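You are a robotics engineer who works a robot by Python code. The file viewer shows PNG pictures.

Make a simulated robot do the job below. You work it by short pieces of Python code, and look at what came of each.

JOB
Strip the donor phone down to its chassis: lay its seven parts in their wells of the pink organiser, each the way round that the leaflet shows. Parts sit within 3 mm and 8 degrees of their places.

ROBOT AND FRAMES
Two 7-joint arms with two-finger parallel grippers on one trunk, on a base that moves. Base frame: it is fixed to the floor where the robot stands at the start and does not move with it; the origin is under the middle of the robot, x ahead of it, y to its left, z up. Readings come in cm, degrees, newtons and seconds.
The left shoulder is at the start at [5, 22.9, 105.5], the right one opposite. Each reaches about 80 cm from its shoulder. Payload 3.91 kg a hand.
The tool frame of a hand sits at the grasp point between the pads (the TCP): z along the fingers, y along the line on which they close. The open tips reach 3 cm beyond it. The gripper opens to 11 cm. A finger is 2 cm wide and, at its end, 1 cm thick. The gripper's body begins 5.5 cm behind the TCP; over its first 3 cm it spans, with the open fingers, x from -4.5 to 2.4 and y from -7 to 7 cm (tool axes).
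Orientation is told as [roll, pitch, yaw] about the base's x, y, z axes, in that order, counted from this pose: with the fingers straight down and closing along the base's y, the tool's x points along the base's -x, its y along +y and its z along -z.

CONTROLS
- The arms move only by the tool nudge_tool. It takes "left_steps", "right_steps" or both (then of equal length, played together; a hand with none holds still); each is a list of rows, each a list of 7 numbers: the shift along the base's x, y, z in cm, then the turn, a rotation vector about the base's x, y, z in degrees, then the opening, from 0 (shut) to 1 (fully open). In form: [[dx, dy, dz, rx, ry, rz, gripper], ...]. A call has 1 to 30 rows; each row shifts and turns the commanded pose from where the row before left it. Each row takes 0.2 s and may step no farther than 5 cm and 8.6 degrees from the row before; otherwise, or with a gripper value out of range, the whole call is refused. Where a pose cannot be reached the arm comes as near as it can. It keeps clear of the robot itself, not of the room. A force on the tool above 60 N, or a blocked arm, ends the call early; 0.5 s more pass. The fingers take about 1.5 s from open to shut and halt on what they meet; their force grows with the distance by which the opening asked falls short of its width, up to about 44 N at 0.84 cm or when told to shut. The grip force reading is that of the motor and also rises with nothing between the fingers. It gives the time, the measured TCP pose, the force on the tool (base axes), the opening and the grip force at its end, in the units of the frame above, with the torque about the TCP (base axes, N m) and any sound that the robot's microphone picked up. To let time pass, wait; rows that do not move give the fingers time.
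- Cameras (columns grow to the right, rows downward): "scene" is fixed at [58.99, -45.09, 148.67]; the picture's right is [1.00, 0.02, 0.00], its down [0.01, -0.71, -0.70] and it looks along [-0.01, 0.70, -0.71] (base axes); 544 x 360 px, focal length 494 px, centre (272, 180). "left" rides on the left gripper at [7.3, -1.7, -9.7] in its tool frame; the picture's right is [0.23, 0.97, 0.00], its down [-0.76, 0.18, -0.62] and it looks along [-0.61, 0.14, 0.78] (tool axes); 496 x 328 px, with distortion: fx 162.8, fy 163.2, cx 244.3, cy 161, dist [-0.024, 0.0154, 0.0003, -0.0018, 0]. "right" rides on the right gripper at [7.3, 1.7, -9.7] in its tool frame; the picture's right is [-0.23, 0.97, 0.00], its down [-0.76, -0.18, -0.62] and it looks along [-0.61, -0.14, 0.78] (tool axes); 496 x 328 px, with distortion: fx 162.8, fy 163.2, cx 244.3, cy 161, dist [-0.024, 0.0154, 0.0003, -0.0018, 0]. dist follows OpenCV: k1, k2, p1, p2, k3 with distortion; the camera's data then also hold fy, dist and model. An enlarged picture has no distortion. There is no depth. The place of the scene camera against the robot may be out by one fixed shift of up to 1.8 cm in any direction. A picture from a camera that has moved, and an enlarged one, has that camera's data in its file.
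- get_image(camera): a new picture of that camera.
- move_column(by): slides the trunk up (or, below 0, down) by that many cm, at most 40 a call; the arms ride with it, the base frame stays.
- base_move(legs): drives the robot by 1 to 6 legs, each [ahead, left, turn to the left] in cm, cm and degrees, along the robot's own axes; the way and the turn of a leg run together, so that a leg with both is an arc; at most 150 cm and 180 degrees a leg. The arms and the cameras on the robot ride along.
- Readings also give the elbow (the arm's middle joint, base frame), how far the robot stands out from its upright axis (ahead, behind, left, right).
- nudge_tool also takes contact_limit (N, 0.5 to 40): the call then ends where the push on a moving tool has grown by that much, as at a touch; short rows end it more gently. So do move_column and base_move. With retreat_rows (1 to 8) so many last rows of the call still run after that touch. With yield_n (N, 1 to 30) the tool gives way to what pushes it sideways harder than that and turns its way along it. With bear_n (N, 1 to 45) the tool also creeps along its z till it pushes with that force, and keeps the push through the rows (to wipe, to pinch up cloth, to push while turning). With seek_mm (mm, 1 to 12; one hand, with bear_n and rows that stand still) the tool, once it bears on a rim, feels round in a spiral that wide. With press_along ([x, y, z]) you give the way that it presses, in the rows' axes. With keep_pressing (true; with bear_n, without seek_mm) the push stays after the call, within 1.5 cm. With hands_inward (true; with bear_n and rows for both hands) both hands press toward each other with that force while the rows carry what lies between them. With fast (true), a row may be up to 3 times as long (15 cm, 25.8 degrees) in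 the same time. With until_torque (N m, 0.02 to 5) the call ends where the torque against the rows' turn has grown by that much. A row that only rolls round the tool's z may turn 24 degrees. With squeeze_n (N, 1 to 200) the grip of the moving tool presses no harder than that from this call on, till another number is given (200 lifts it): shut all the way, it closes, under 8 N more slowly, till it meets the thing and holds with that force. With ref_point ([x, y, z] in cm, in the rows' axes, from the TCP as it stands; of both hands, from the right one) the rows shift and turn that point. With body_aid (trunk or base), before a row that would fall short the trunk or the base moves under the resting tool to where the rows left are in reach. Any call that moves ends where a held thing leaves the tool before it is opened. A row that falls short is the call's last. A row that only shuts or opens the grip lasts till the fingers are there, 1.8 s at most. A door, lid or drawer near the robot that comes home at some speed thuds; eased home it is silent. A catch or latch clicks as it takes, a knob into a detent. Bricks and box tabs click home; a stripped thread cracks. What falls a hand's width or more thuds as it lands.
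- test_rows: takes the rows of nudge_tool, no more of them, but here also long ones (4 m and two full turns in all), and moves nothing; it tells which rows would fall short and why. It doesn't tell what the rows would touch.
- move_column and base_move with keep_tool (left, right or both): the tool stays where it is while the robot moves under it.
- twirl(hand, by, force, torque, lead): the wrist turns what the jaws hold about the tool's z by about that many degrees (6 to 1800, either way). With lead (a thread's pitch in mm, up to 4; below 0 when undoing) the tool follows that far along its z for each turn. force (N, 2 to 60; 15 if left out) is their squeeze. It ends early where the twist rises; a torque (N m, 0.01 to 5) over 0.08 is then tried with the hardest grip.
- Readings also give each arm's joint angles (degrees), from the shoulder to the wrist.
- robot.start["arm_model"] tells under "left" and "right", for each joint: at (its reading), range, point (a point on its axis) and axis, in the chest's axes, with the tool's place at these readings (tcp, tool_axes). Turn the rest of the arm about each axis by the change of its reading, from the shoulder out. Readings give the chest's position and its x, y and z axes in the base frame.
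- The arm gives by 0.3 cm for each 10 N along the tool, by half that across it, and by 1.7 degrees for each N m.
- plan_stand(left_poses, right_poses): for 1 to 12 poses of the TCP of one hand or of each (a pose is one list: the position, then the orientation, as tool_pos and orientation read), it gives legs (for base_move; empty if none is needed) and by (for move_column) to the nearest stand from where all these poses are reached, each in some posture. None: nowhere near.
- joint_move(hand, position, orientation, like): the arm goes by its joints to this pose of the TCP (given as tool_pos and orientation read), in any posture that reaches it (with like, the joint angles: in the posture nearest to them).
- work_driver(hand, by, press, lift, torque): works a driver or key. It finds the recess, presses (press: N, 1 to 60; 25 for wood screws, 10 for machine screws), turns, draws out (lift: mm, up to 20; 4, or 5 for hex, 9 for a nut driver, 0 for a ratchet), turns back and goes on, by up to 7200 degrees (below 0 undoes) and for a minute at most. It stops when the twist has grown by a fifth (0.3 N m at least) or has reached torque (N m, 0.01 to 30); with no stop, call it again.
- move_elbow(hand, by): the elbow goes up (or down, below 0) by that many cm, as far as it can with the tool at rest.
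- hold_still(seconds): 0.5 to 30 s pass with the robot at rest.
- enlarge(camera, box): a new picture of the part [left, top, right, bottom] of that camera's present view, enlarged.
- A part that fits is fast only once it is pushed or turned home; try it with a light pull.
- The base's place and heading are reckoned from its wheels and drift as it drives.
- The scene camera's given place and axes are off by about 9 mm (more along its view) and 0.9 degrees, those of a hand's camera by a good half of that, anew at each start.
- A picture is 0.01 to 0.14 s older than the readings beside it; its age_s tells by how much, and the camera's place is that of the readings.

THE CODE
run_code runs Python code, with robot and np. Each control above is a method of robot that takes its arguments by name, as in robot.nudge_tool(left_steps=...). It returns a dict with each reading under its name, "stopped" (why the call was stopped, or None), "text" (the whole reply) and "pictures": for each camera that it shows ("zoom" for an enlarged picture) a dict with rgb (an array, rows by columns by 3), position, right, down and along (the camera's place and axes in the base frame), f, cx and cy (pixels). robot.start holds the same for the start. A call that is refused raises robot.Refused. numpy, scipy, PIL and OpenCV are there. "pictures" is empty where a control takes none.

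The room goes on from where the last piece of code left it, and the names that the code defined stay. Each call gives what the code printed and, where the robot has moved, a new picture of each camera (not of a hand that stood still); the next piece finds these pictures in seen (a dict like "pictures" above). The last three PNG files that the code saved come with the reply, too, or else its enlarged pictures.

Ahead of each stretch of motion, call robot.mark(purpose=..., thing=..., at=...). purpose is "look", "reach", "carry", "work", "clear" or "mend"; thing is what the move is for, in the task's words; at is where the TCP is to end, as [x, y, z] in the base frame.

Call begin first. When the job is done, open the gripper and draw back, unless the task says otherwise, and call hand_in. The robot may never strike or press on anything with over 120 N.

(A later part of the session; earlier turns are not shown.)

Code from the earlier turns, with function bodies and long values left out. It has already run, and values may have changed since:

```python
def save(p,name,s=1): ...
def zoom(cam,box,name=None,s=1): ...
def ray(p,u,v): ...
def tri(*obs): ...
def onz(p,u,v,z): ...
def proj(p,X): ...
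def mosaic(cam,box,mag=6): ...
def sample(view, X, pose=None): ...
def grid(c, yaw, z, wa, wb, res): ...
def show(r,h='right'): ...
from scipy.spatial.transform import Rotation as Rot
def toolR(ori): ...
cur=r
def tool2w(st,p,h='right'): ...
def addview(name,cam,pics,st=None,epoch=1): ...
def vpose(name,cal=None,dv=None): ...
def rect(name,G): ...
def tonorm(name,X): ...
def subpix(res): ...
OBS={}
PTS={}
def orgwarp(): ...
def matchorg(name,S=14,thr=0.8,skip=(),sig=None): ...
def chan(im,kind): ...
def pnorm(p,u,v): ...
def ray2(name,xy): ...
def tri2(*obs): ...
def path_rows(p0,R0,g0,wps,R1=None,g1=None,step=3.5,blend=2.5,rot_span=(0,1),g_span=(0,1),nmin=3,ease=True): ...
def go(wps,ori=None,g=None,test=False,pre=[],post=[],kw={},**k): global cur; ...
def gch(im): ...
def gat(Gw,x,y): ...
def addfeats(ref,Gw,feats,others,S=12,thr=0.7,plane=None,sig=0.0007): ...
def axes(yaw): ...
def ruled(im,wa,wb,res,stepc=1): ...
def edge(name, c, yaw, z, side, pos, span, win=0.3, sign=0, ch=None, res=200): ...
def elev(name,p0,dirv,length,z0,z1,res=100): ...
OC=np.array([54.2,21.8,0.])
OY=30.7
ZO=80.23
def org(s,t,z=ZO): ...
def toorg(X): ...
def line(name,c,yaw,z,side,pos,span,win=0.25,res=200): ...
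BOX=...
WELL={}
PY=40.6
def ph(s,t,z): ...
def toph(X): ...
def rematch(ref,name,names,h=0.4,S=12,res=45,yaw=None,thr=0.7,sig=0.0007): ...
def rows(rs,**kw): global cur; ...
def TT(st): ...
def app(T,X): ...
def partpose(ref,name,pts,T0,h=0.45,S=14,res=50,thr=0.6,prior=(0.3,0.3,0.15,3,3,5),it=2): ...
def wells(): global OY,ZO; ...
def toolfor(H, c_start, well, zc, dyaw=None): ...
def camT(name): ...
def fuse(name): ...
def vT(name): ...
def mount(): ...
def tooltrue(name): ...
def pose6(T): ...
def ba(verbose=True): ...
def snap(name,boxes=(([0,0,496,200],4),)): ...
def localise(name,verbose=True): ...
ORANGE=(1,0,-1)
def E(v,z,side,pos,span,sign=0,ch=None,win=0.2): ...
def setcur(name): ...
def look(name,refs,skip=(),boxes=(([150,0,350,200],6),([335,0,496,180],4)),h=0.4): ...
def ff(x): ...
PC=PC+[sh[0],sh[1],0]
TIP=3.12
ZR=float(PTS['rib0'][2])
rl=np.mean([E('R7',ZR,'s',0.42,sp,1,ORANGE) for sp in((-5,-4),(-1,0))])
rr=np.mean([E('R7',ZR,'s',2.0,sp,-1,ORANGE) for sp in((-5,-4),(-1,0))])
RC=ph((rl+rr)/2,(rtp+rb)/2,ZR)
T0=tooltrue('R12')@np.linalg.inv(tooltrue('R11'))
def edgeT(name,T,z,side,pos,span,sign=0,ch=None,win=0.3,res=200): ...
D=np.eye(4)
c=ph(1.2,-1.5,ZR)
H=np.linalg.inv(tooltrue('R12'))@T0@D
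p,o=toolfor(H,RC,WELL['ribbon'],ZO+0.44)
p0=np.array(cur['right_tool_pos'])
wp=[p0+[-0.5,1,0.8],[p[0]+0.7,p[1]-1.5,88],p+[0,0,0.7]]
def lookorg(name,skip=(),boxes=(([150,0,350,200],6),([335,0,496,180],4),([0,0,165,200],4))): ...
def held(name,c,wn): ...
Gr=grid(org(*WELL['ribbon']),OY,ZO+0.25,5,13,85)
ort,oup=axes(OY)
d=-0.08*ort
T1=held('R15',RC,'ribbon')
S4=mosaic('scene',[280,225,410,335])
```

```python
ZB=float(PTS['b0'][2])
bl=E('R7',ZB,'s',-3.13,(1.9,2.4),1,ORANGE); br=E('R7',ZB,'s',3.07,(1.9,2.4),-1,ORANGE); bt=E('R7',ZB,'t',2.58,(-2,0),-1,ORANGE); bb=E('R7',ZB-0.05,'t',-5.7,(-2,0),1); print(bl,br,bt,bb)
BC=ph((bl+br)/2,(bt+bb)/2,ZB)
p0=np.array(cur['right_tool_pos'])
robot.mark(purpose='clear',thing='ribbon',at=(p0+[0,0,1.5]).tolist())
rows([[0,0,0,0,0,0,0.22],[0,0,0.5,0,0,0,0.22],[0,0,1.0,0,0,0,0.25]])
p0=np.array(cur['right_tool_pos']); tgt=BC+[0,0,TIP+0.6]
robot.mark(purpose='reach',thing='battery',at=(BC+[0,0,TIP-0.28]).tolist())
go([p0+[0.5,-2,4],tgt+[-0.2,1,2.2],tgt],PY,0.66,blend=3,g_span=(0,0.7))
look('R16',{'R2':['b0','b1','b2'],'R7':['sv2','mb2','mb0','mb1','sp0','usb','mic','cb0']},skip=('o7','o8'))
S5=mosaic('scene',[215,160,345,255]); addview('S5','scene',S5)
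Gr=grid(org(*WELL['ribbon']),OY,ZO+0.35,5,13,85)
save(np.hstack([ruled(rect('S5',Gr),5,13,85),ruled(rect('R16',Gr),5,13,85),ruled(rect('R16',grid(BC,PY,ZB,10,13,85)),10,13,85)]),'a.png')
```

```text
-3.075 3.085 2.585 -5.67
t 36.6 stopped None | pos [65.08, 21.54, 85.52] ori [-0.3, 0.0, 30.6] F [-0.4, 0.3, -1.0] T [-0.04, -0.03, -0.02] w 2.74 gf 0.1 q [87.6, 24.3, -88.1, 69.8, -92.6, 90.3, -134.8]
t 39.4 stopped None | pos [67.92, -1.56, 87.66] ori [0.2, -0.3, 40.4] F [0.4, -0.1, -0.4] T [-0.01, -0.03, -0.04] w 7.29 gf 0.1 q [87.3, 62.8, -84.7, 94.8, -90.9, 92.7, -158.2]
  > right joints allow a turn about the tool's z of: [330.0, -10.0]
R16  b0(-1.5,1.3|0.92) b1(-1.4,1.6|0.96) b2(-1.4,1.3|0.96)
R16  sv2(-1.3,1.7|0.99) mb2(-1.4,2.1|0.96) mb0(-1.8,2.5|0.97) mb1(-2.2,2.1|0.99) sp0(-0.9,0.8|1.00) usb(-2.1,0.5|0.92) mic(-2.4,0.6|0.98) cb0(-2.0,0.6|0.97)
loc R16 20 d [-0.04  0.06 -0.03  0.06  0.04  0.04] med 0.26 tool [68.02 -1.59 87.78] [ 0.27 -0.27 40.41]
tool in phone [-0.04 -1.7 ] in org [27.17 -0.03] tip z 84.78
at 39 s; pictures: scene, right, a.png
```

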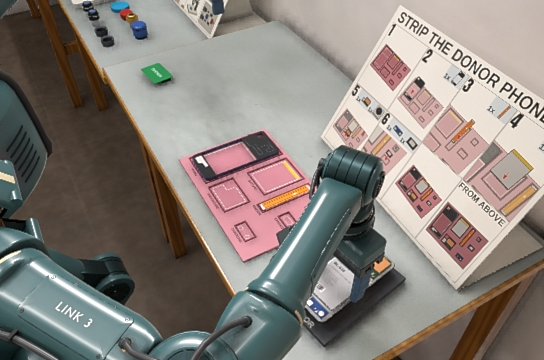

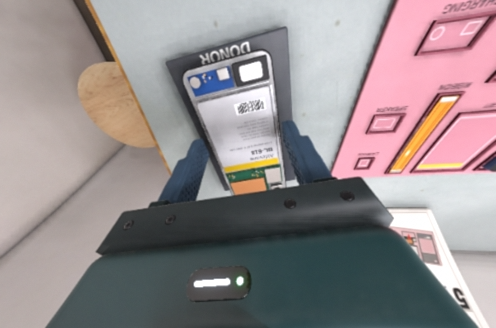

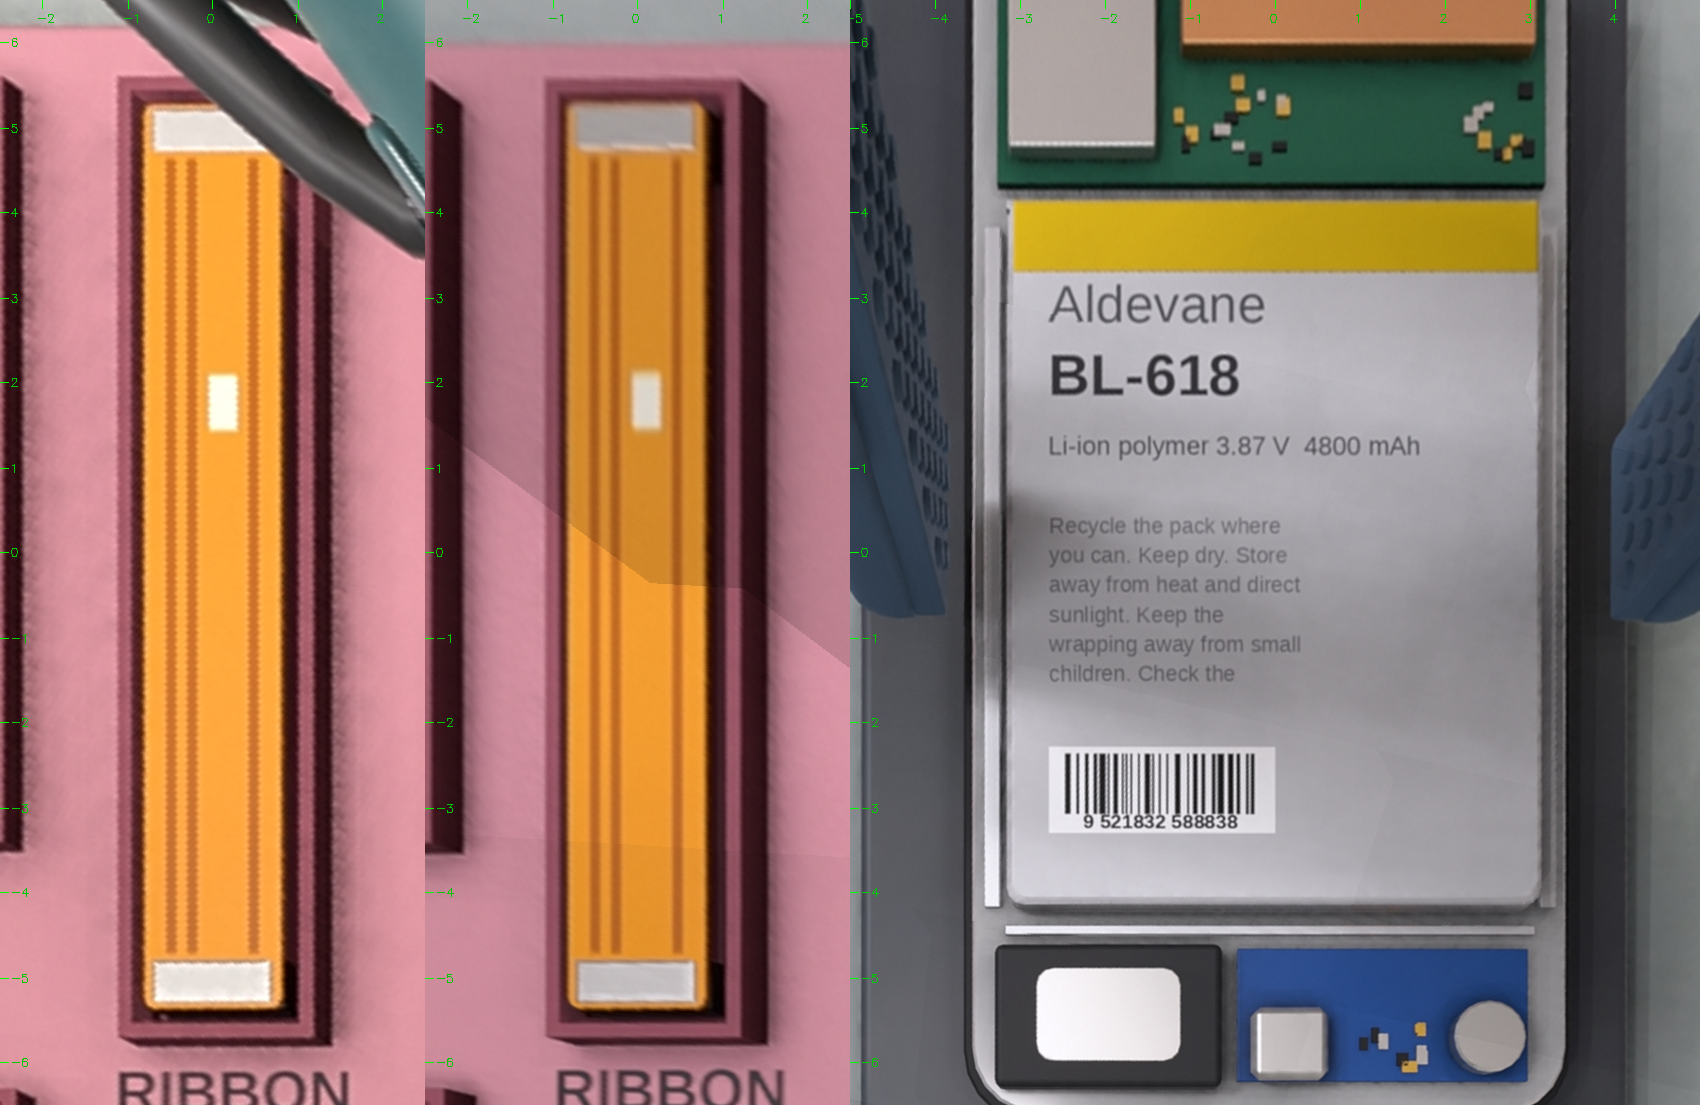

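```python
for zt in (83.55,83.65,83.75):
    print(zt,[[round(line(v,PC,PY,zt,side,pos,sp,0.16),3) for v in('S4','R16','R7')] for side,pos,sp in (('t',-5.98,(-2,2)),('s',-3.36,(-5.3,-4.3)))])
Gz=grid(ph(2.6,-5.5,0),PY,83.65,3,3,200); save(np.hstack([ruled(rect(v,Gz),3,3,200,0.5) for v in('S4','R16')]),'a.png')
```

```text
83.55 [[-5.857, -5.869, -5.877], [-3.418, -3.398, -3.381]]
83.65 [[-5.898, -5.894, -5.896], [-3.372, -3.382, -3.365]]
83.75 [[-5.944, -5.919, -5.914], [-3.325, -3.368, -3.35]]
at 39 s; pictures: a.png
```

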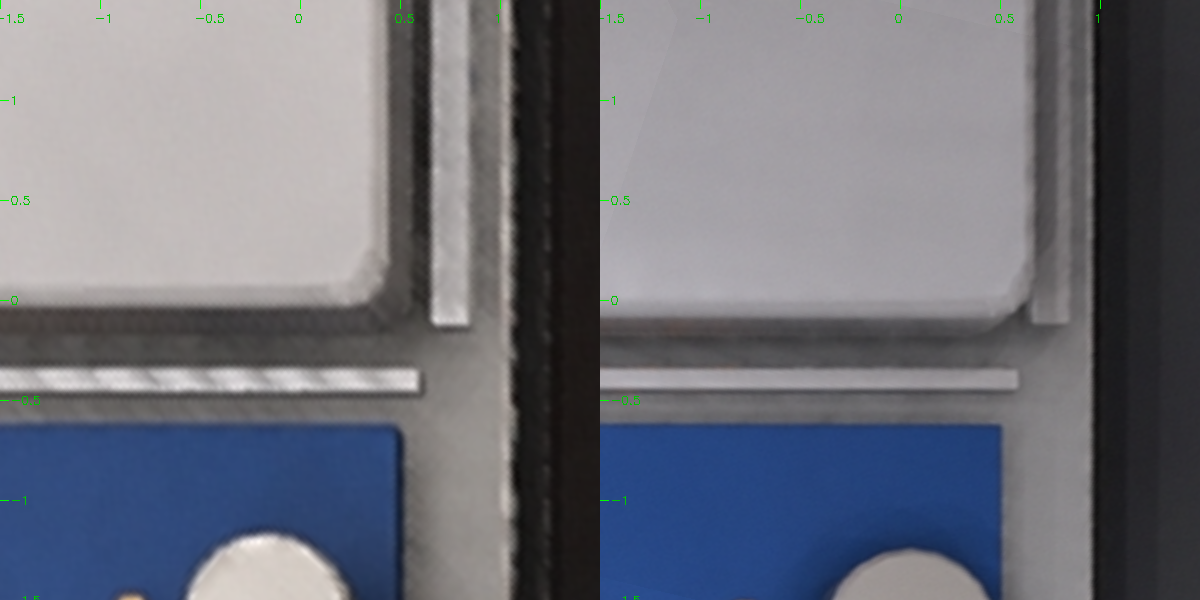

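```python
tgt=BC+[0,0,TIP-0.27]
go([tgt],PY,0.635,step=0.5)
look('R17',{'R2':['b0','b1','b2'],'R7':['sv2','mb2','mb0','mb1','sp0','usb','mic','cb0']},skip=('o7','o8'))
print('tip',cur['right_tool_pos'][2]-TIP)
save(zoom('right',[170,80,330,185]),'a.png',2)
```

```text
t 40.4 stopped None | pos [68.2, -1.64, 86.86] ori [-0.2, 0.1, 40.8] F [-0.4, -0.2, 0.3] T [0.05, -0.01, 0.0] w 6.99 gf 0.3 q [86.4, 62.5, -85.1, 94.3, -91.7, 91.9, -159.0]
  > right joints allow a turn about the tool's z of: [330.0, -10.0]
R17  b0(-2.9,-2.9|0.99) b1(-2.1,-4.5|0.97) b2(-2.7,-3.8|0.97)
R17  sv2(-2.8,-5.5|0.99) mb2(-3.1,-4.5|0.94) mb0(-2.4,-4.4|0.97) mb1(-1.7,-4.4|0.97) sp0(-3.2,-2.4|0.99) usb(-3.3,-2.5|0.92) mic(-2.6,-2.1|0.97) cb0(-2.6,-2.2|0.95)
loc R17 18 d [-0.09 -0.04  0.03  0.05  0.07 -0.04] med 0.25 tool [68.2  -1.67 86.8 ] [-0.16  0.1  40.92]
tool in phone [ 0.15 -1.62] in org [27.33  0.08] tip z 83.8
tip 83.676328523335
at 40 s; pictures: scene, right, a.png
```

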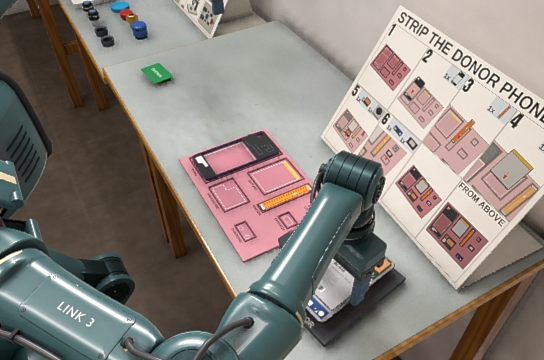

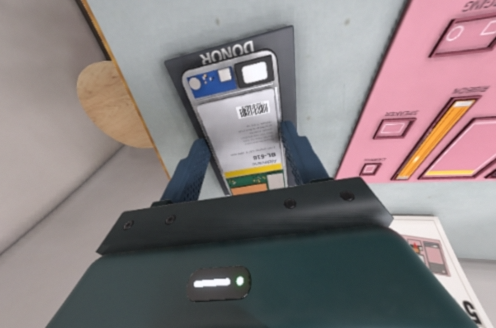

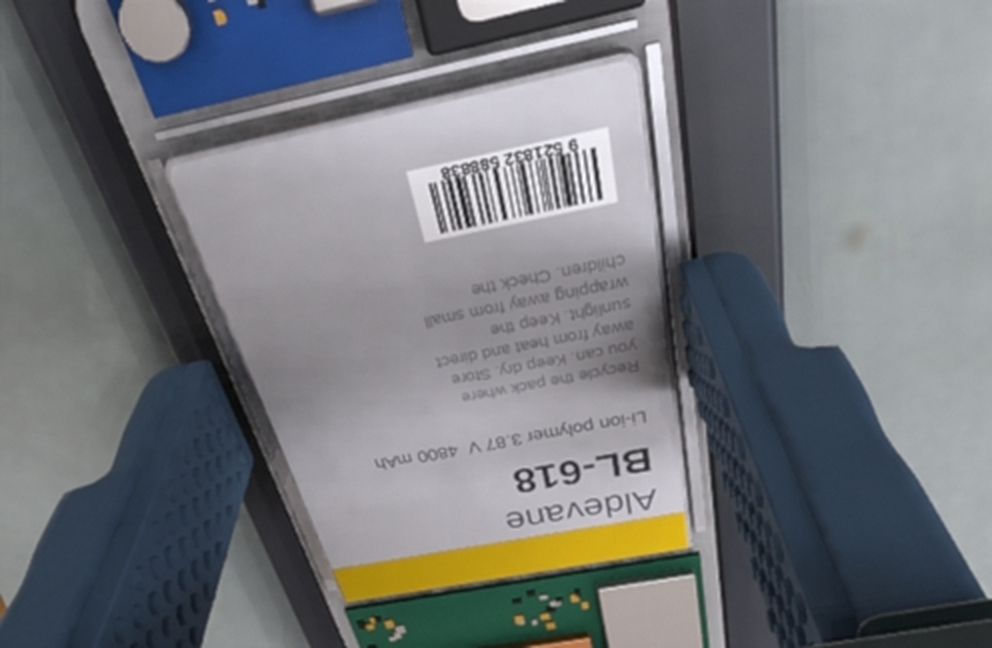

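```python
rt,up=axes(PY); d=-0.09*rt
robot.mark(purpose='work',thing='battery',at=(np.array(cur['right_tool_pos'])+[0,0,1.5]).tolist())
rows([[d[0],d[1],0.07,0,0,-0.1,0.61],[0,0,0,0,0,0,0]],squeeze_n=20)
look('R18',{'R7':['sv2','mb2','mb0','mb1','sp0','usb','mic','cb0']},skip=('o7','o8'))
if 5.9<cur['right_grip_width']<6.4:
    rows([[0,0,d,0,0,0,0] for d in (0.1,0.15,0.15,0.15,0.2,0.25,0.3,0.3)],contact_limit=20)
    look('R19',{'R7':['sv2','mb0','mb1','sp0','usb','mic','cb0']},skip=('o7','o8'))
    save(zoom('right',[150,30,350,185]),'b.png',2); save(zoom('scene',[290,235,410,325]),'c.png',2)
```

```text
t 41.3 stopped None | pos [68.1, -1.52, 86.76] ori [-0.2, 0.2, 40.6] F [0.3, -1.0, -0.5] T [0.02, 0.03, -0.03] w 6.22 gf 16.4 q [86.4, 62.4, -85.1, 94.5, -91.6, 92.0, -158.3]
R18  sv2(-0.6,-6.8|0.98) mb2(-0.8,-6.1|0.95) mb0(-0.5,-5.9|0.97) mb1(-0.1,-6.1|0.99) sp0(-1.6,-5.4|0.99) usb(-0.5,-5.4|0.89) mic(-0.1,-5.2|0.98) cb0(0.0,-5.2|0.97)
loc R18 15 d [-0.05 -0.1  -0.04  0.    0.05  0.03] med 0.28 tool [68.1  -1.56 86.79] [-0.11  0.14 40.59]
tool in phone [-0.   -1.62] in org [27.19  0.05] tip z 83.79
t 43.3 stopped None | pos [68.1, -1.56, 88.34] ori [-0.1, 0.3, 40.6] F [0.4, 0.9, -0.3] T [0.01, 0.0, -0.04] w 6.21 gf 21.1 q [87.9, 62.4, -84.1, 94.4, -90.7, 94.3, -158.4]
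  > heard: pop
R19  sv2(1.9,-9.4|0.53) mb0(-0.3,8.4|0.15) mb1(1.0,-12.0|0.00) sp0(-3.2,0.0|1.00) usb(-4.2,-0.4|0.89) mic(-4.5,-0.0|0.98) cb0(-4.2,-0.2|0.98)
loc R19 13 d [-0.07  0.02 -0.04 -0.09 -0.05 -0.01] med 0.38 tool [68.1  -1.6  88.47] [-0.13  0.15 40.58]
tool in phone [ 0.02 -1.65] in org [27.21  0.03] tip z 85.47
at 43 s; pictures: scene, right, b.png, c.png
```

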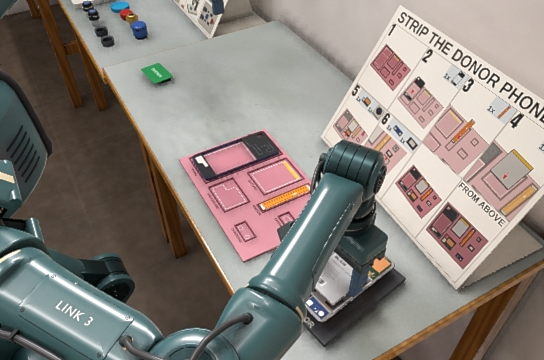

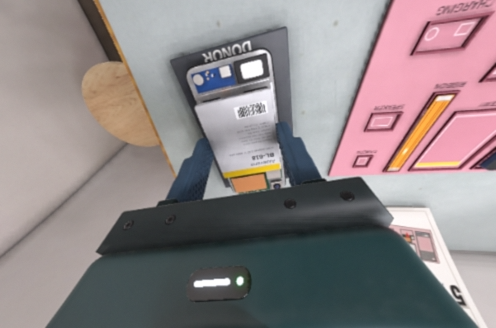

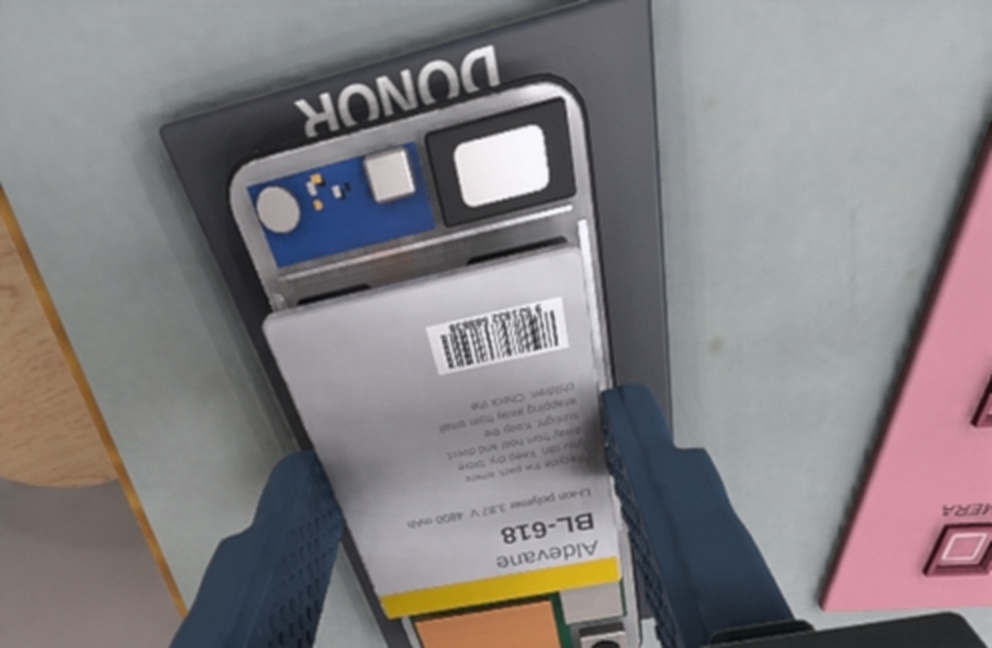

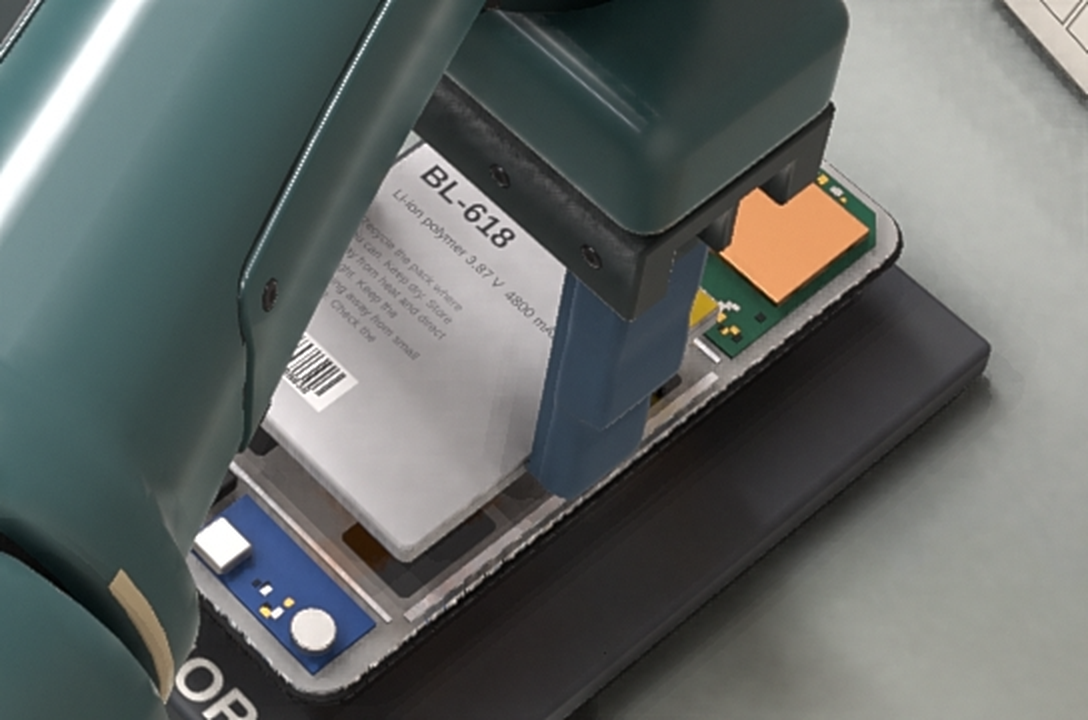

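```python
BOX={n:(a+0.02,b+0.02,c-0.17,d-0.17) for n,(a,b,c,d) in BOX.items()}; wells()
def rimbox(c,hw,hh,views=('R1','S','R16'),z=0.3):
    for v in views:
        e=[edge(v,OC,OY,ZO+z,'s',c[0]-hw,(c[1]-hh*.5,c[1]+hh*.5),0.15,-1,(1,0,0)),edge(v,OC,OY,ZO+z,'s',c[0]+hw,(c[1]-hh*.5,c[1]+hh*.5),0.15,1,(1,0,0)),
           edge(v,OC,OY,ZO+z,'t',c[1]-hh,(c[0]-hw*.5,c[0]+hw*.5),0.15,1*-1,(1,0,0)),edge(v,OC,OY,ZO+z,'t',c[1]+hh,(c[0]-hw*.5,c[0]+hw*.5),0.15,1,(1,0,0))]
        print(v,e,'c',round((e[0]+e[1])/2,2),round((e[2]+e[3])/2,2))
BP=[PTS['b0'],PTS['b1'],PTS['b2'],ph(-1.5,-0.3,ZB),ph(-1.5,1.3,ZB),ph(1.2,-0.3,ZB)]
Tb=partpose('R16','R19',BP,tooltrue('R19')@np.linalg.inv(tooltrue('R18')),h=0.6)
H=np.linalg.inv(tooltrue('R19'))@Tb; print('in tool',app(H,BC))
p,o=toolfor(H,BC,WELL['battery'],ZO+0.45); print(p,o)
p0=np.array(cur['right_tool_pos'])
wp=[p0+[-0.5,1,0.6],[p[0]+0.7,p[1]-1.5,88],p+[0,0,0.6]]
robot.mark(purpose='carry',thing='battery',at=p.tolist())
go(wp,o,blend=3,step=3)
lookorg('R20',skip=('o7','o8','o5','o6'))
Tb=partpose('R16','R20',BP,tooltrue('R20')@H,h=0.6); H=np.linalg.inv(tooltrue('R20'))@Tb; T1=held('R20',BC,'battery')
Gr=grid(org(*WELL['battery']),OY,ZO+0.3,9,11,80)
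save(np.hstack([ruled(rect('R1',Gr),9,11,80),ruled(rect('R20',Gr),9,11,80)]),'a.png')
```

```text
80.48248043198434 30.647709564834297 {'frame': array([-9.14,  0.8 ]), 'battery': array([-0.23,  4.96]), 'ribbon': array([5.77, 3.81]), 'camera': array([10.68,  7.31]), 'speaker': array([10.68,  1.3 ]), 'main': array([-0.24, -5.15]), 'charging': array([ 9.22, -6.35])}
partpose d [ 0.01 -0.   -0.   -0.05  0.   -0.05] scores [1.0, 0.99, 0.99, 0.97, 0.99, 0.95] res 0.32
in tool [-0.09 -0.01  2.78]
[58.27 24.5  83.71] [-0.08  0.11 30.69]
t 46.7 stopped None | pos [58.29, 24.74, 84.28] ori [0.1, 0.1, 31.0] F [-0.3, 0.3, -0.8] T [-0.04, 0.0, 0.0] w 6.21 gf 21.6 q [85.4, 20.8, -87.8, 78.3, -94.1, 89.6, -123.2]
  > right joints allow a turn about the tool's z of: [290.0, -50.0]
loc R20 8 d [-0.07  0.01  0.04 -0.02 -0.03  0.  ] med 0.2 tool [58.36 24.64 84.28] [ 0.18  0.17 30.99]
['o9', 'o10', 'o15', 'o16', 't2', 't3', 't4', 't5'] tool in org [-0.32  5.03] tip above floor 0.68
partpose d [ 0.    0.   -0.   -0.08 -0.07  0.  ] scores [1.0, 0.99, 0.99, 0.98, 0.99, 0.98] res 0.33
part [-0.32  5.11] off [-0.09  0.15] z above floor 1.01 yaw off 0.3 pitch -0.04
at 47 s; pictures: scene, right, a.png
```

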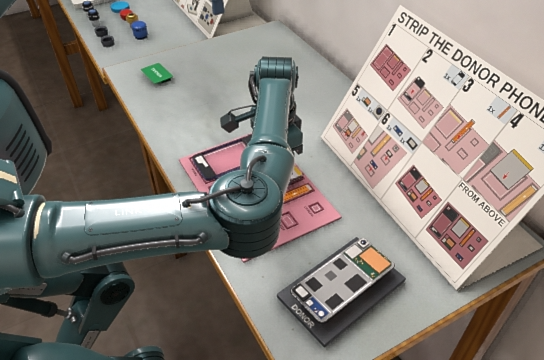

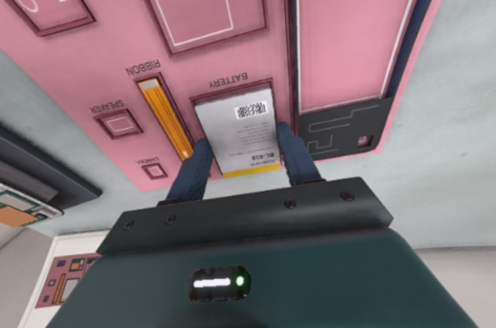

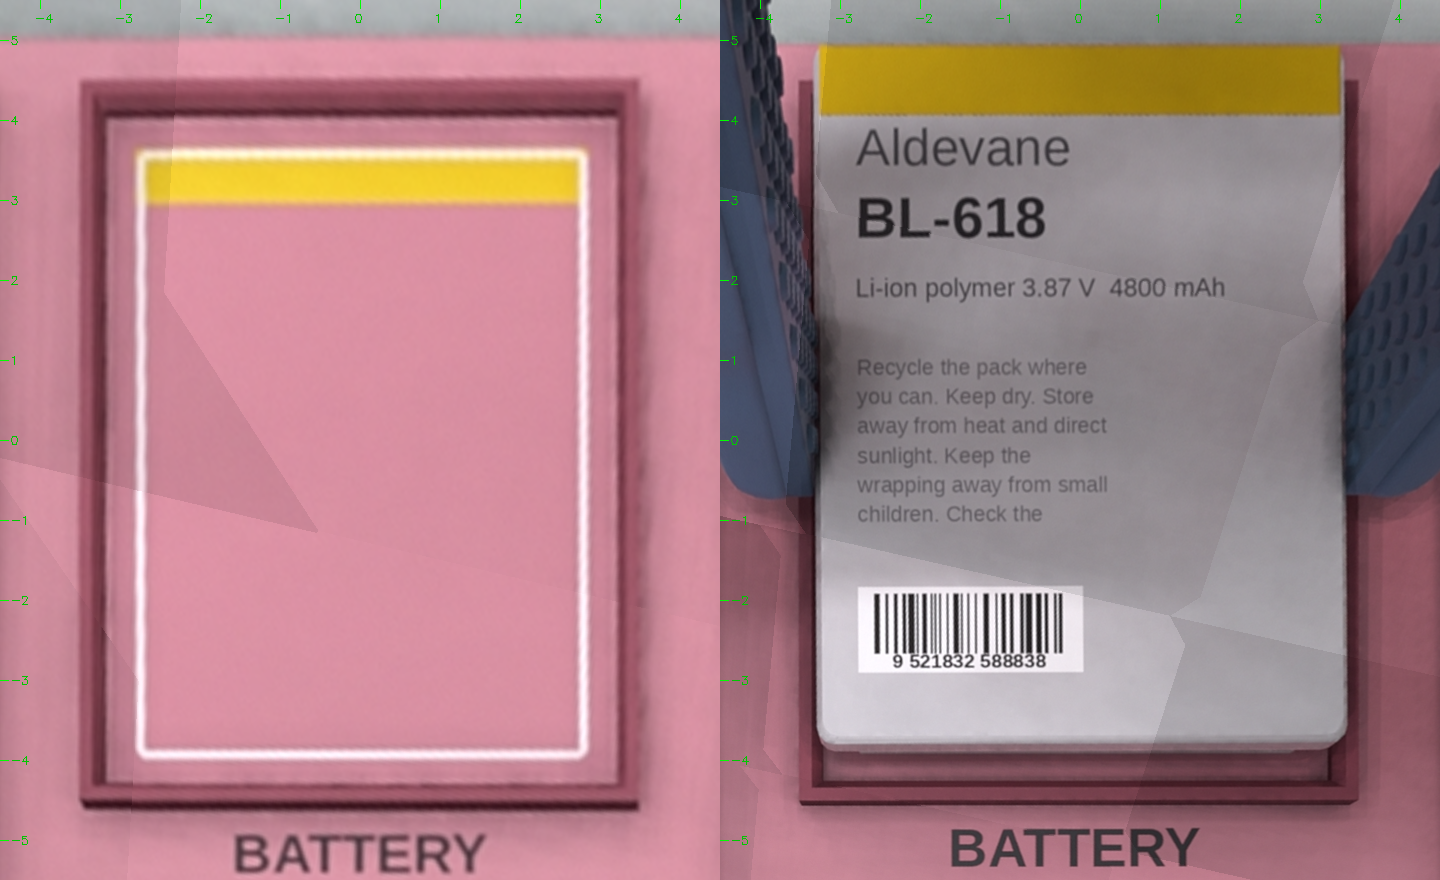

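```python
d=0.02*ort-0.14*oup
rows([[d[0],d[1],-0.1,0,0,-0.15,0],[0,0,-0.15,0,0,0,0],[0,0,-0.12,0,0,0,0],[0,0,-0.08,0,0,0,0],[0,0,-0.06,0,0,0,0]],contact_limit=2.5)
lookorg('R21',skip=('o7','o8','o5','o6'))
Tb=partpose('R16','R21',BP,tooltrue('R21')@H,h=0.6); H=np.linalg.inv(tooltrue('R21'))@Tb; T1=held('R21',BC,'battery')
S6=mosaic('scene',[280,225,410,335]); addview('S6','scene',S6)
save(np.hstack([ruled(rect('R21',Gr),9,11,80),ruled(rect('S6',grid(PC,PY,83.65,10,17.6,50)),10,17.6,50)]),'a.png')
```

```text
t 48.4 stopped stopped in row 5 (right hand): the force on the tool changed by as much as was asked; the commanded pose now lies on the row's line, as far along as the tool got | pos [58.25, 24.52, 84.02] ori [0.1, 0.2, 30.6] F [0.8, -0.8, 0.6] T [-0.01, -0.06, -0.04] w 6.21 gf 21.8 q [85.0, 21.1, -88.0, 79.0, -94.4, 89.3, -122.4]
  > stopped in row 5 (right hand): the force on the tool changed by as much as was asked; the commanded pose now lies on the row's line, as far along as the tool got
loc R21 8 d [ 0.01 -0.08  0.    0.04 -0.03  0.11] med 0.12 tool [58.18 24.55 83.9 ] [ 0.21  0.16 30.51]
['o9', 'o10', 'o15', 'o16', 't2', 't3', 't4', 't5'] tool in org [-0.33  4.83] tip above floor 0.3
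partpose d [-0.   -0.    0.    0.07  0.08 -0.  ] scores [1.0, 0.99, 0.99, 0.98, 0.99, 0.97] res 0.31
part [-0.33  4.91] off [-0.1  -0.05] z above floor 0.64 yaw off -0.18 pitch -0.06
at 48 s; pictures: scene, right, a.png
```

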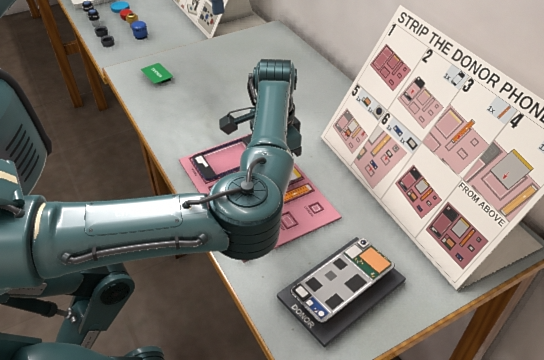

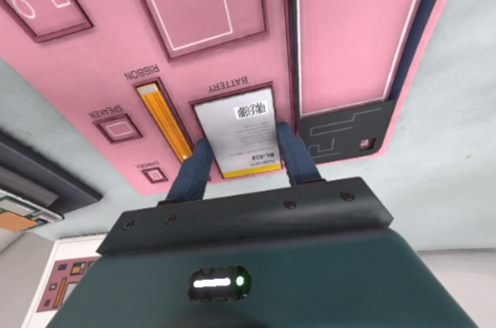

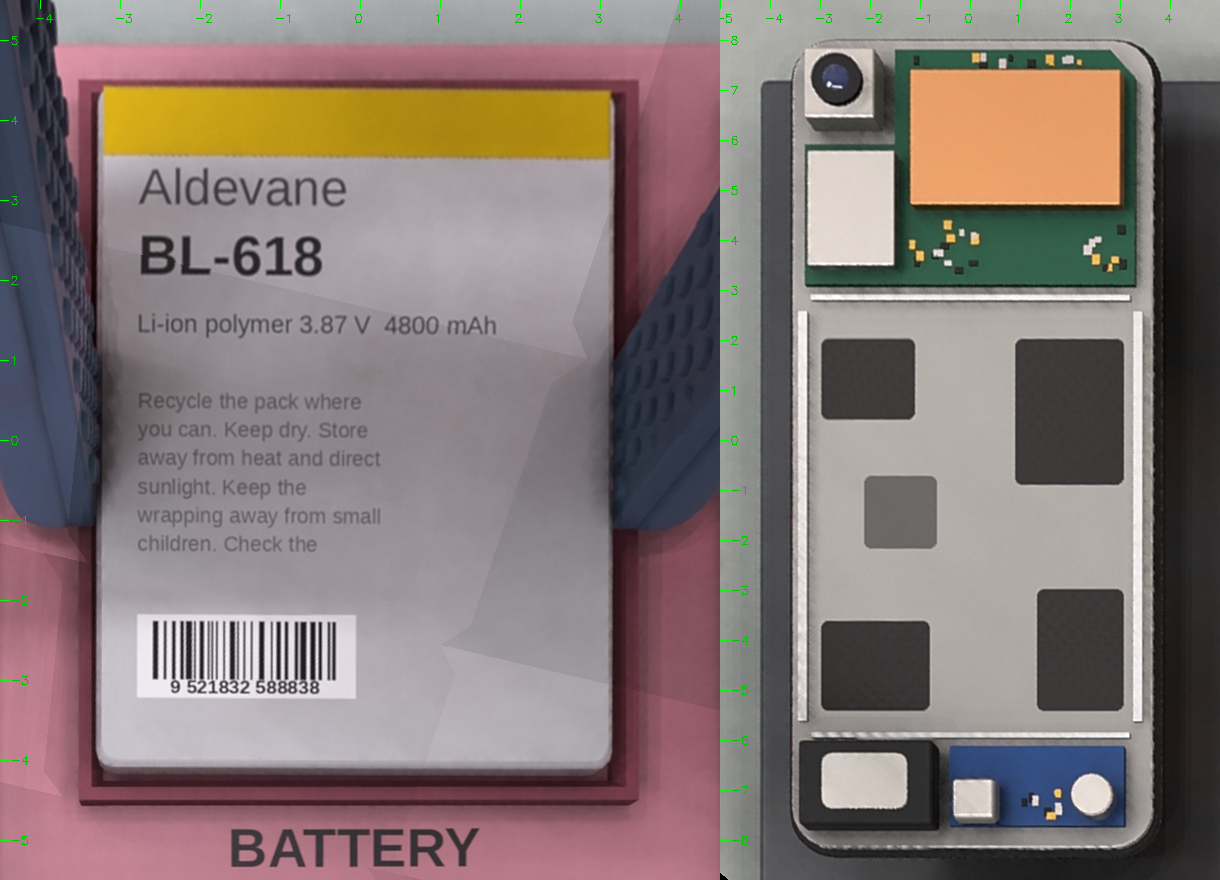

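```python
GREEN=(-1,1,0); ZM=83.65
for v in ('R7','S6'):
    print(v,'L',E(v,ZM,'s',-3.27,(3.1,3.3),-1,(1,0,0)),'R',E(v,ZM,'s',3.28,(3.3,4.4),1,(1,0,0)),'top',E(v,ZM,'t',7.72,(2.4,2.7),1,(1,0,0)),'bot',E(v,ZM,'t',3.1,(0.5,2),1,(0,1,0),0.08),
      'silver L',E(v,83.9,'s',-3.1,(4,5.3),1,(1,0,0)),'copper R',E(v,83.9,'s',3.08,(5,6.5),-1,(1,0,0)))
p0=np.array(cur['right_tool_pos'])
robot.mark(purpose='clear',thing='battery',at=(p0+[0,0,1.5]).tolist())
rows([[0,0,0,0,0,0,0.63],[0,0,0.5,0,0,0,0.63],[0,0,1.0,0,0,0,0.63]])
p0=np.array(cur['right_tool_pos']); tgt=ph(0,5.1,83.70+TIP+0.8)
robot.mark(purpose='reach',thing='main board',at=(tgt-[0,0,0.8]).tolist())
go([p0+[1,-2,4],tgt+[-0.4,1,2.2],tgt],PY,0.645,blend=3)
look('R22',{'R7':['sv2','sv0','sv1','sh0','mb2','mb0','mb1','cam1','sh1']},skip=('o7','o8','o5','o6'))
S7=mosaic('scene',[215,145,345,240]); addview('S7','scene',S7)
save(np.hstack([ruled(rect('S7',Gr),9,11,80),ruled(rect('R22',grid(ph(0,3,0),PY,ZM,10,11,80)),10,11,80)]),'a.png')
```

```text
R7 L -3.3 R 3.325 top 7.81 bot 3.065 silver L -3.14 copper R 3.115
S6 L -3.305 R 3.335 top 7.805 bot 3.105 silver L -3.13 copper R 3.09
t 49.6 stopped None | pos [58.2, 24.36, 85.43] ori [0.1, 0.1, 30.6] F [0.3, 0.4, 0.0] T [0.02, 0.01, 0.01] w 6.92 gf 0.1 q [86.4, 21.4, -87.2, 79.5, -93.4, 90.8, -122.2]
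t 52.7 stopped None | pos [73.25, 2.88, 87.76] ori [0.1, 0.1, 40.6] F [-0.9, 0.3, -0.6] T [0.04, 0.01, 0.01] w 7.01 gf 0.0 q [87.2, 50.1, -84.3, 76.4, -92.5, 93.2, -164.2]
  > right joints allow a turn about the tool's z of: [330.0, 0.0]
R22  sv2(0.8,-5.1|0.97) sv0(0.2,-7.1|0.82) sv1(1.2,-7.9|0.94) sh0(1.1,-9.4|0.88) mb2(0.7,-5.2|0.85) mb0(1.5,-6.1|0.97) mb1(2.8,-5.9|0.97) cam1(0.0,-6.9|0.92) sh1(1.4,-6.2|0.97)
loc R22 13 d [-0.01 -0.11  0.05  0.11  0.04  0.03] med 0.49 tool [73.16  2.86 87.61] [ 0.19  0.14 40.61]
tool in phone [-0.07  5.1 ] in org [25.96  6.66] tip z 84.61
at 53 s; pictures: scene, right, a.png
```

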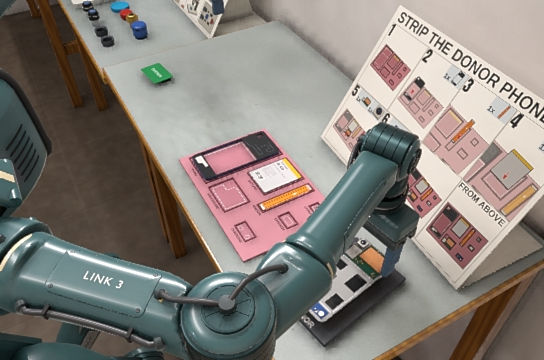

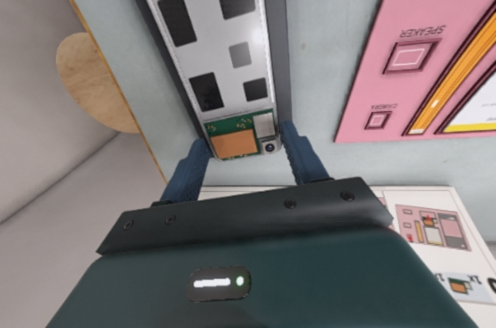

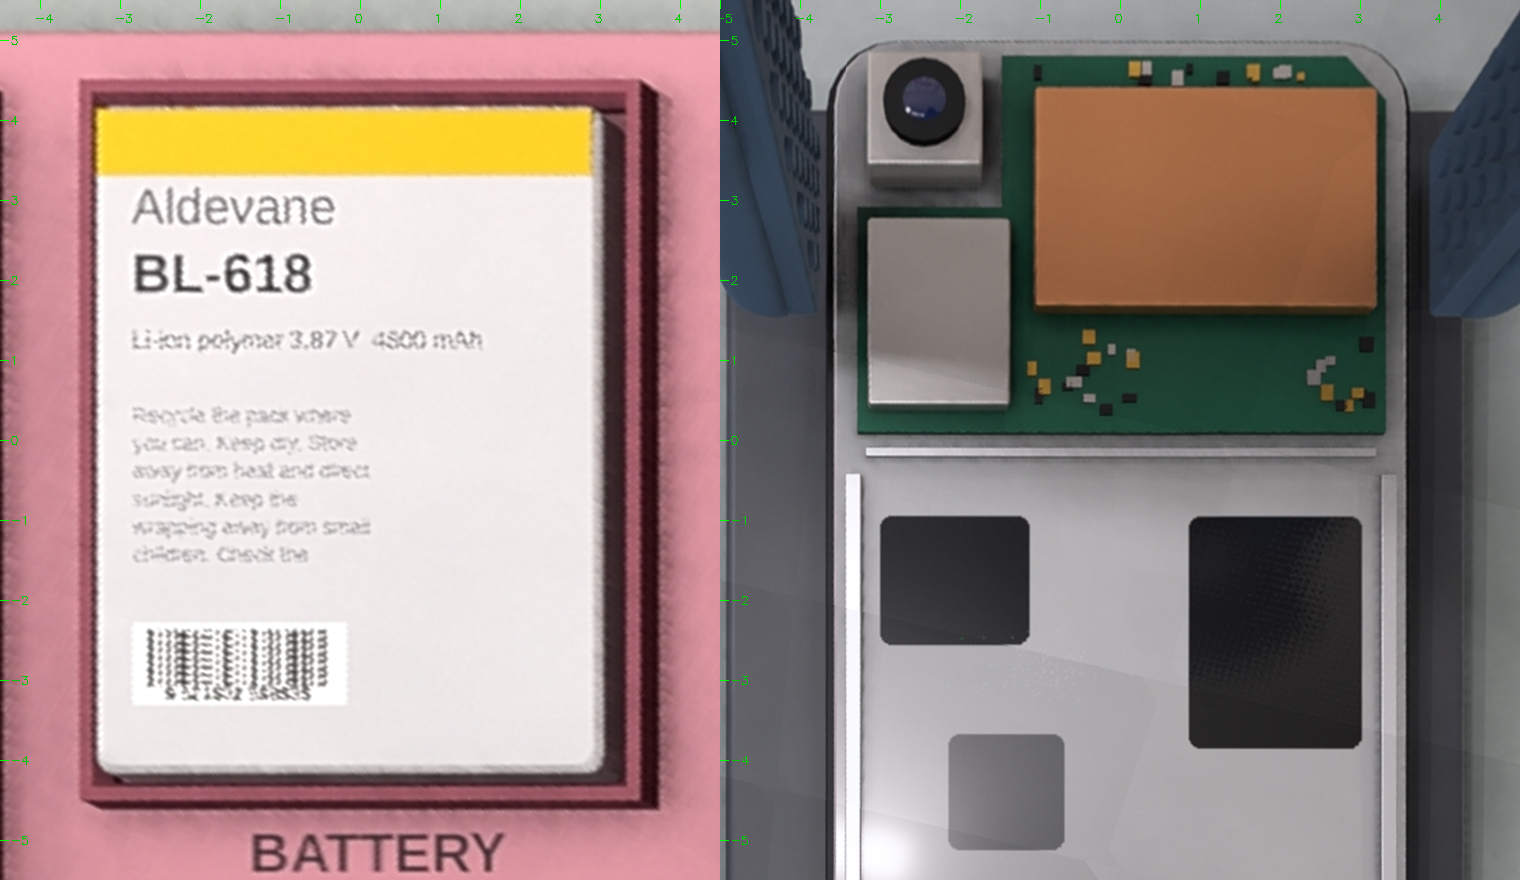

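```python
Gc=grid(PC,PY,83.55,10,18,70)
def px(s,t): return (int(round((s+5)*70)),int(round((9-t)*70)))
CH=[('c0',(-3.0,2.05)),('c1',(-1.15,2.05)),('c2',(-3.0,0.47)),('c3',(-1.15,0.47)),('c4',(0.9,2.05)),('c5',(2.98,2.05)),('c6',(0.9,-0.85)),('c7',(2.98,-0.85)),('c8',(-2.1,-0.7)),('c9',(-0.72,-2.1)),('c10',(1.35,-2.98)),('c11',(-0.85,-3.6))]
addfeats('S6',Gc,[(n,px(*p),12) for n,p in CH],['R22'],S=8,thr=0.8,sig=0.0005)
zs=[]
for n,_ in CH:
    if ('R22',n) in OBS:
        X,e=tri2(('R22',OBS[('R22',n)][0]),('S6',OBS[('S6',n)][0])); PTS[n]=X; zs.append(X[2])
print(np.round(zs,2)); ZF=float(np.median(zs))
CH2=[('c12',(-3.0,-3.6)),('c13',(-3.0,-5.38)),('c14',(-0.85,-5.38)),('c15',(1.35,-5.38)),('c16',(3.0,-5.38)),('c17',(3.0,-2.98))]
Gc=grid(PC,PY,ZF,10,18,70); addfeats('S6',Gc,[(n,px(*p),12) for n,p in CH2],[])
CHN=[n for n,_ in CH+CH2]
for n in CHN:
    o,d=ray2('S6',OBS[('S6',n)][0]); PTS[n]=o+d*(ZF-o[2])/d[2]
MC=ph(0.015,5.445,ZM)
tgt=ph(-0.02,5.1,83.73+TIP); go([tgt],PY,0.635,step=0.5)
ORGSKIP=['o7','o8','o5','o6']
def lookph(name,extra={}):
    snap(name,(([150,0,350,200],6),([335,0,496,180],4))); matchorg(name,S=10,skip=['o0','o1','o2','o3','o4','o19','o20','o21']+ORGSKIP)
    import io,contextlib
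    with contextlib.redirect_stdout(io.StringIO()):
        rematch('S6',name,CHN,h=0.18,S=12,res=70,thr=0.85)
        for ref,names in extra.items(): rematch(ref,name,names,h=0.4)
    localise(name); setcur(name); p=np.array(cur['right_tool_pos']); print('tool in phone',toph(p),'tip z',(p[2]-TIP).round(2))
lookph('R23',{'R7':['mb0','mb1']})
save(zoom('right',[175,105,325,195]),'a.png',2)
```

```text
c0  R22(1.0,-0.0|1.00)
c1  R22(1.0,0.2|0.99)
c2  R22(0.9,0.4|0.99)
c3  R22(1.2,0.2|0.99)
c4  R22(1.3,0.4|0.99)
c5  R22(1.2,-0.0|0.99)
c6  R22(1.3,-0.0|0.99)
c7  R22(1.5,-0.0|0.98)
c8  R22(1.1,0.1|1.00)
c9  R22(1.3,0.1|0.99)
c10  R22(1.2,-0.2|0.99)
c11  R22(1.5,-0.3|0.99)
[83.58 83.58 83.58 83.58 83.58 83.57 83.57 83.57 83.57 83.57 83.56 83.56]
c12 
c13 
c14 
c15 
c16 
c17 
t 53.7 stopped None | pos [73.11, 2.94, 86.73] ori [-0.3, -0.4, 40.6] F [-0.3, 0.4, 0.5] T [-0.02, 0.0, 0.01] w 7.01 gf 0.1 q [86.4, 50.4, -84.5, 77.0, -93.2, 91.9, -163.8]
  > right joints allow a turn about the tool's z of: [330.0, 0.0]
loc R23 20 d [-0.08 -0.01 -0.01  0.02 -0.04  0.01] med 0.28 tool [73.1   2.87 86.81] [-0.28 -0.37 40.56]
tool in phone [-0.12  5.06] tip z 83.69
at 54 s; pictures: scene, right, a.png
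```

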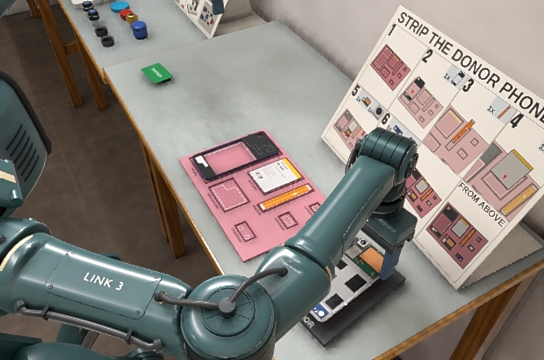

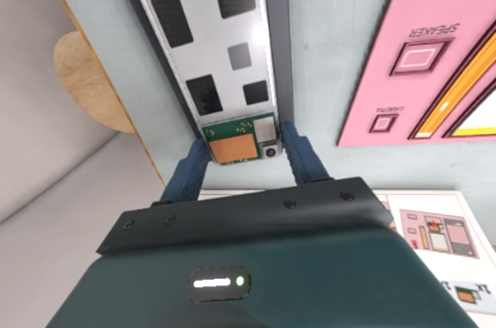

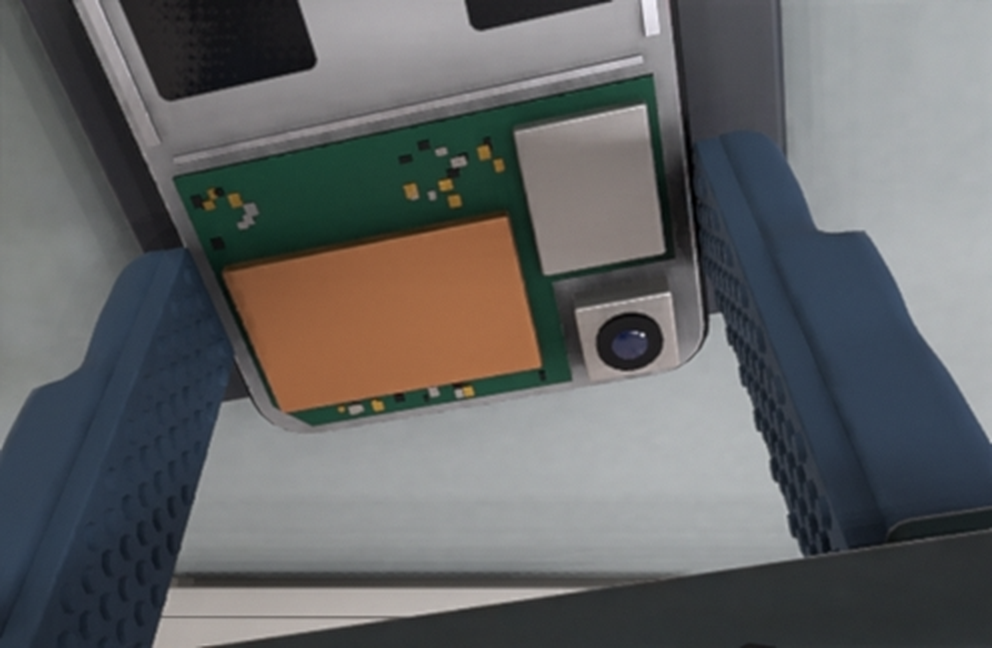

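```python
rt,up=axes(PY); d=0.06*rt
robot.mark(purpose='work',thing='main board',at=(np.array(cur['right_tool_pos'])+[0,0,1.5]).tolist())
rows([[d[0],d[1],0.04,0,0,0,0.61],[0,0,0,0,0,0,0]],squeeze_n=20)
lookph('R24')
save(zoom('right',[175,105,325,195]),'a.png',2)
if 6.05<cur['right_grip_width']<6.35:
    rows([[0,0,d,0,0,0,0] for d in (0.1,0.15,0.15,0.15,0.2,0.25,0.3,0.3)],contact_limit=18)
    lookph('R25')
    save(zoom('right',[175,105,325,195]),'b.png',2); save(zoom('scene',[310,215,410,300]),'c.png',2)
```

```text
t 54.9 stopped None | pos [73.2, 2.86, 86.97] ori [-0.3, -0.4, 40.6] F [0.8, 0.8, 1.0] T [0.01, -0.01, 0.02] w 6.16 gf 16.7 q [86.5, 50.3, -84.5, 76.8, -93.3, 92.0, -164.0]
  > heard: pop
loc R24 18 d [-0.04 -0.08  0.03  0.01 -0.1  -0.  ] med 0.38 tool [73.18  2.85 86.92] [-0.36 -0.34 40.54]
tool in phone [-0.05  5.1 ] tip z 83.8
t 56.9 stopped None | pos [73.29, 2.78, 88.51] ori [-0.4, -0.3, 40.6] F [-0.6, -0.4, 0.0] T [-0.02, -0.02, 0.01] w 6.16 gf 17.0 q [88.0, 50.3, -83.9, 76.6, -92.7, 93.9, -164.1]
loc R25 18 d [-0.01 -0.04 -0.02  0.01 -0.04  0.07] med 0.3 tool [73.23  2.78 88.48] [-0.32 -0.34 40.54]
tool in phone [0.04 5.1 ] tip z 85.36
at 57 s; pictures: scene, right, a.png, b.png, c.png
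```

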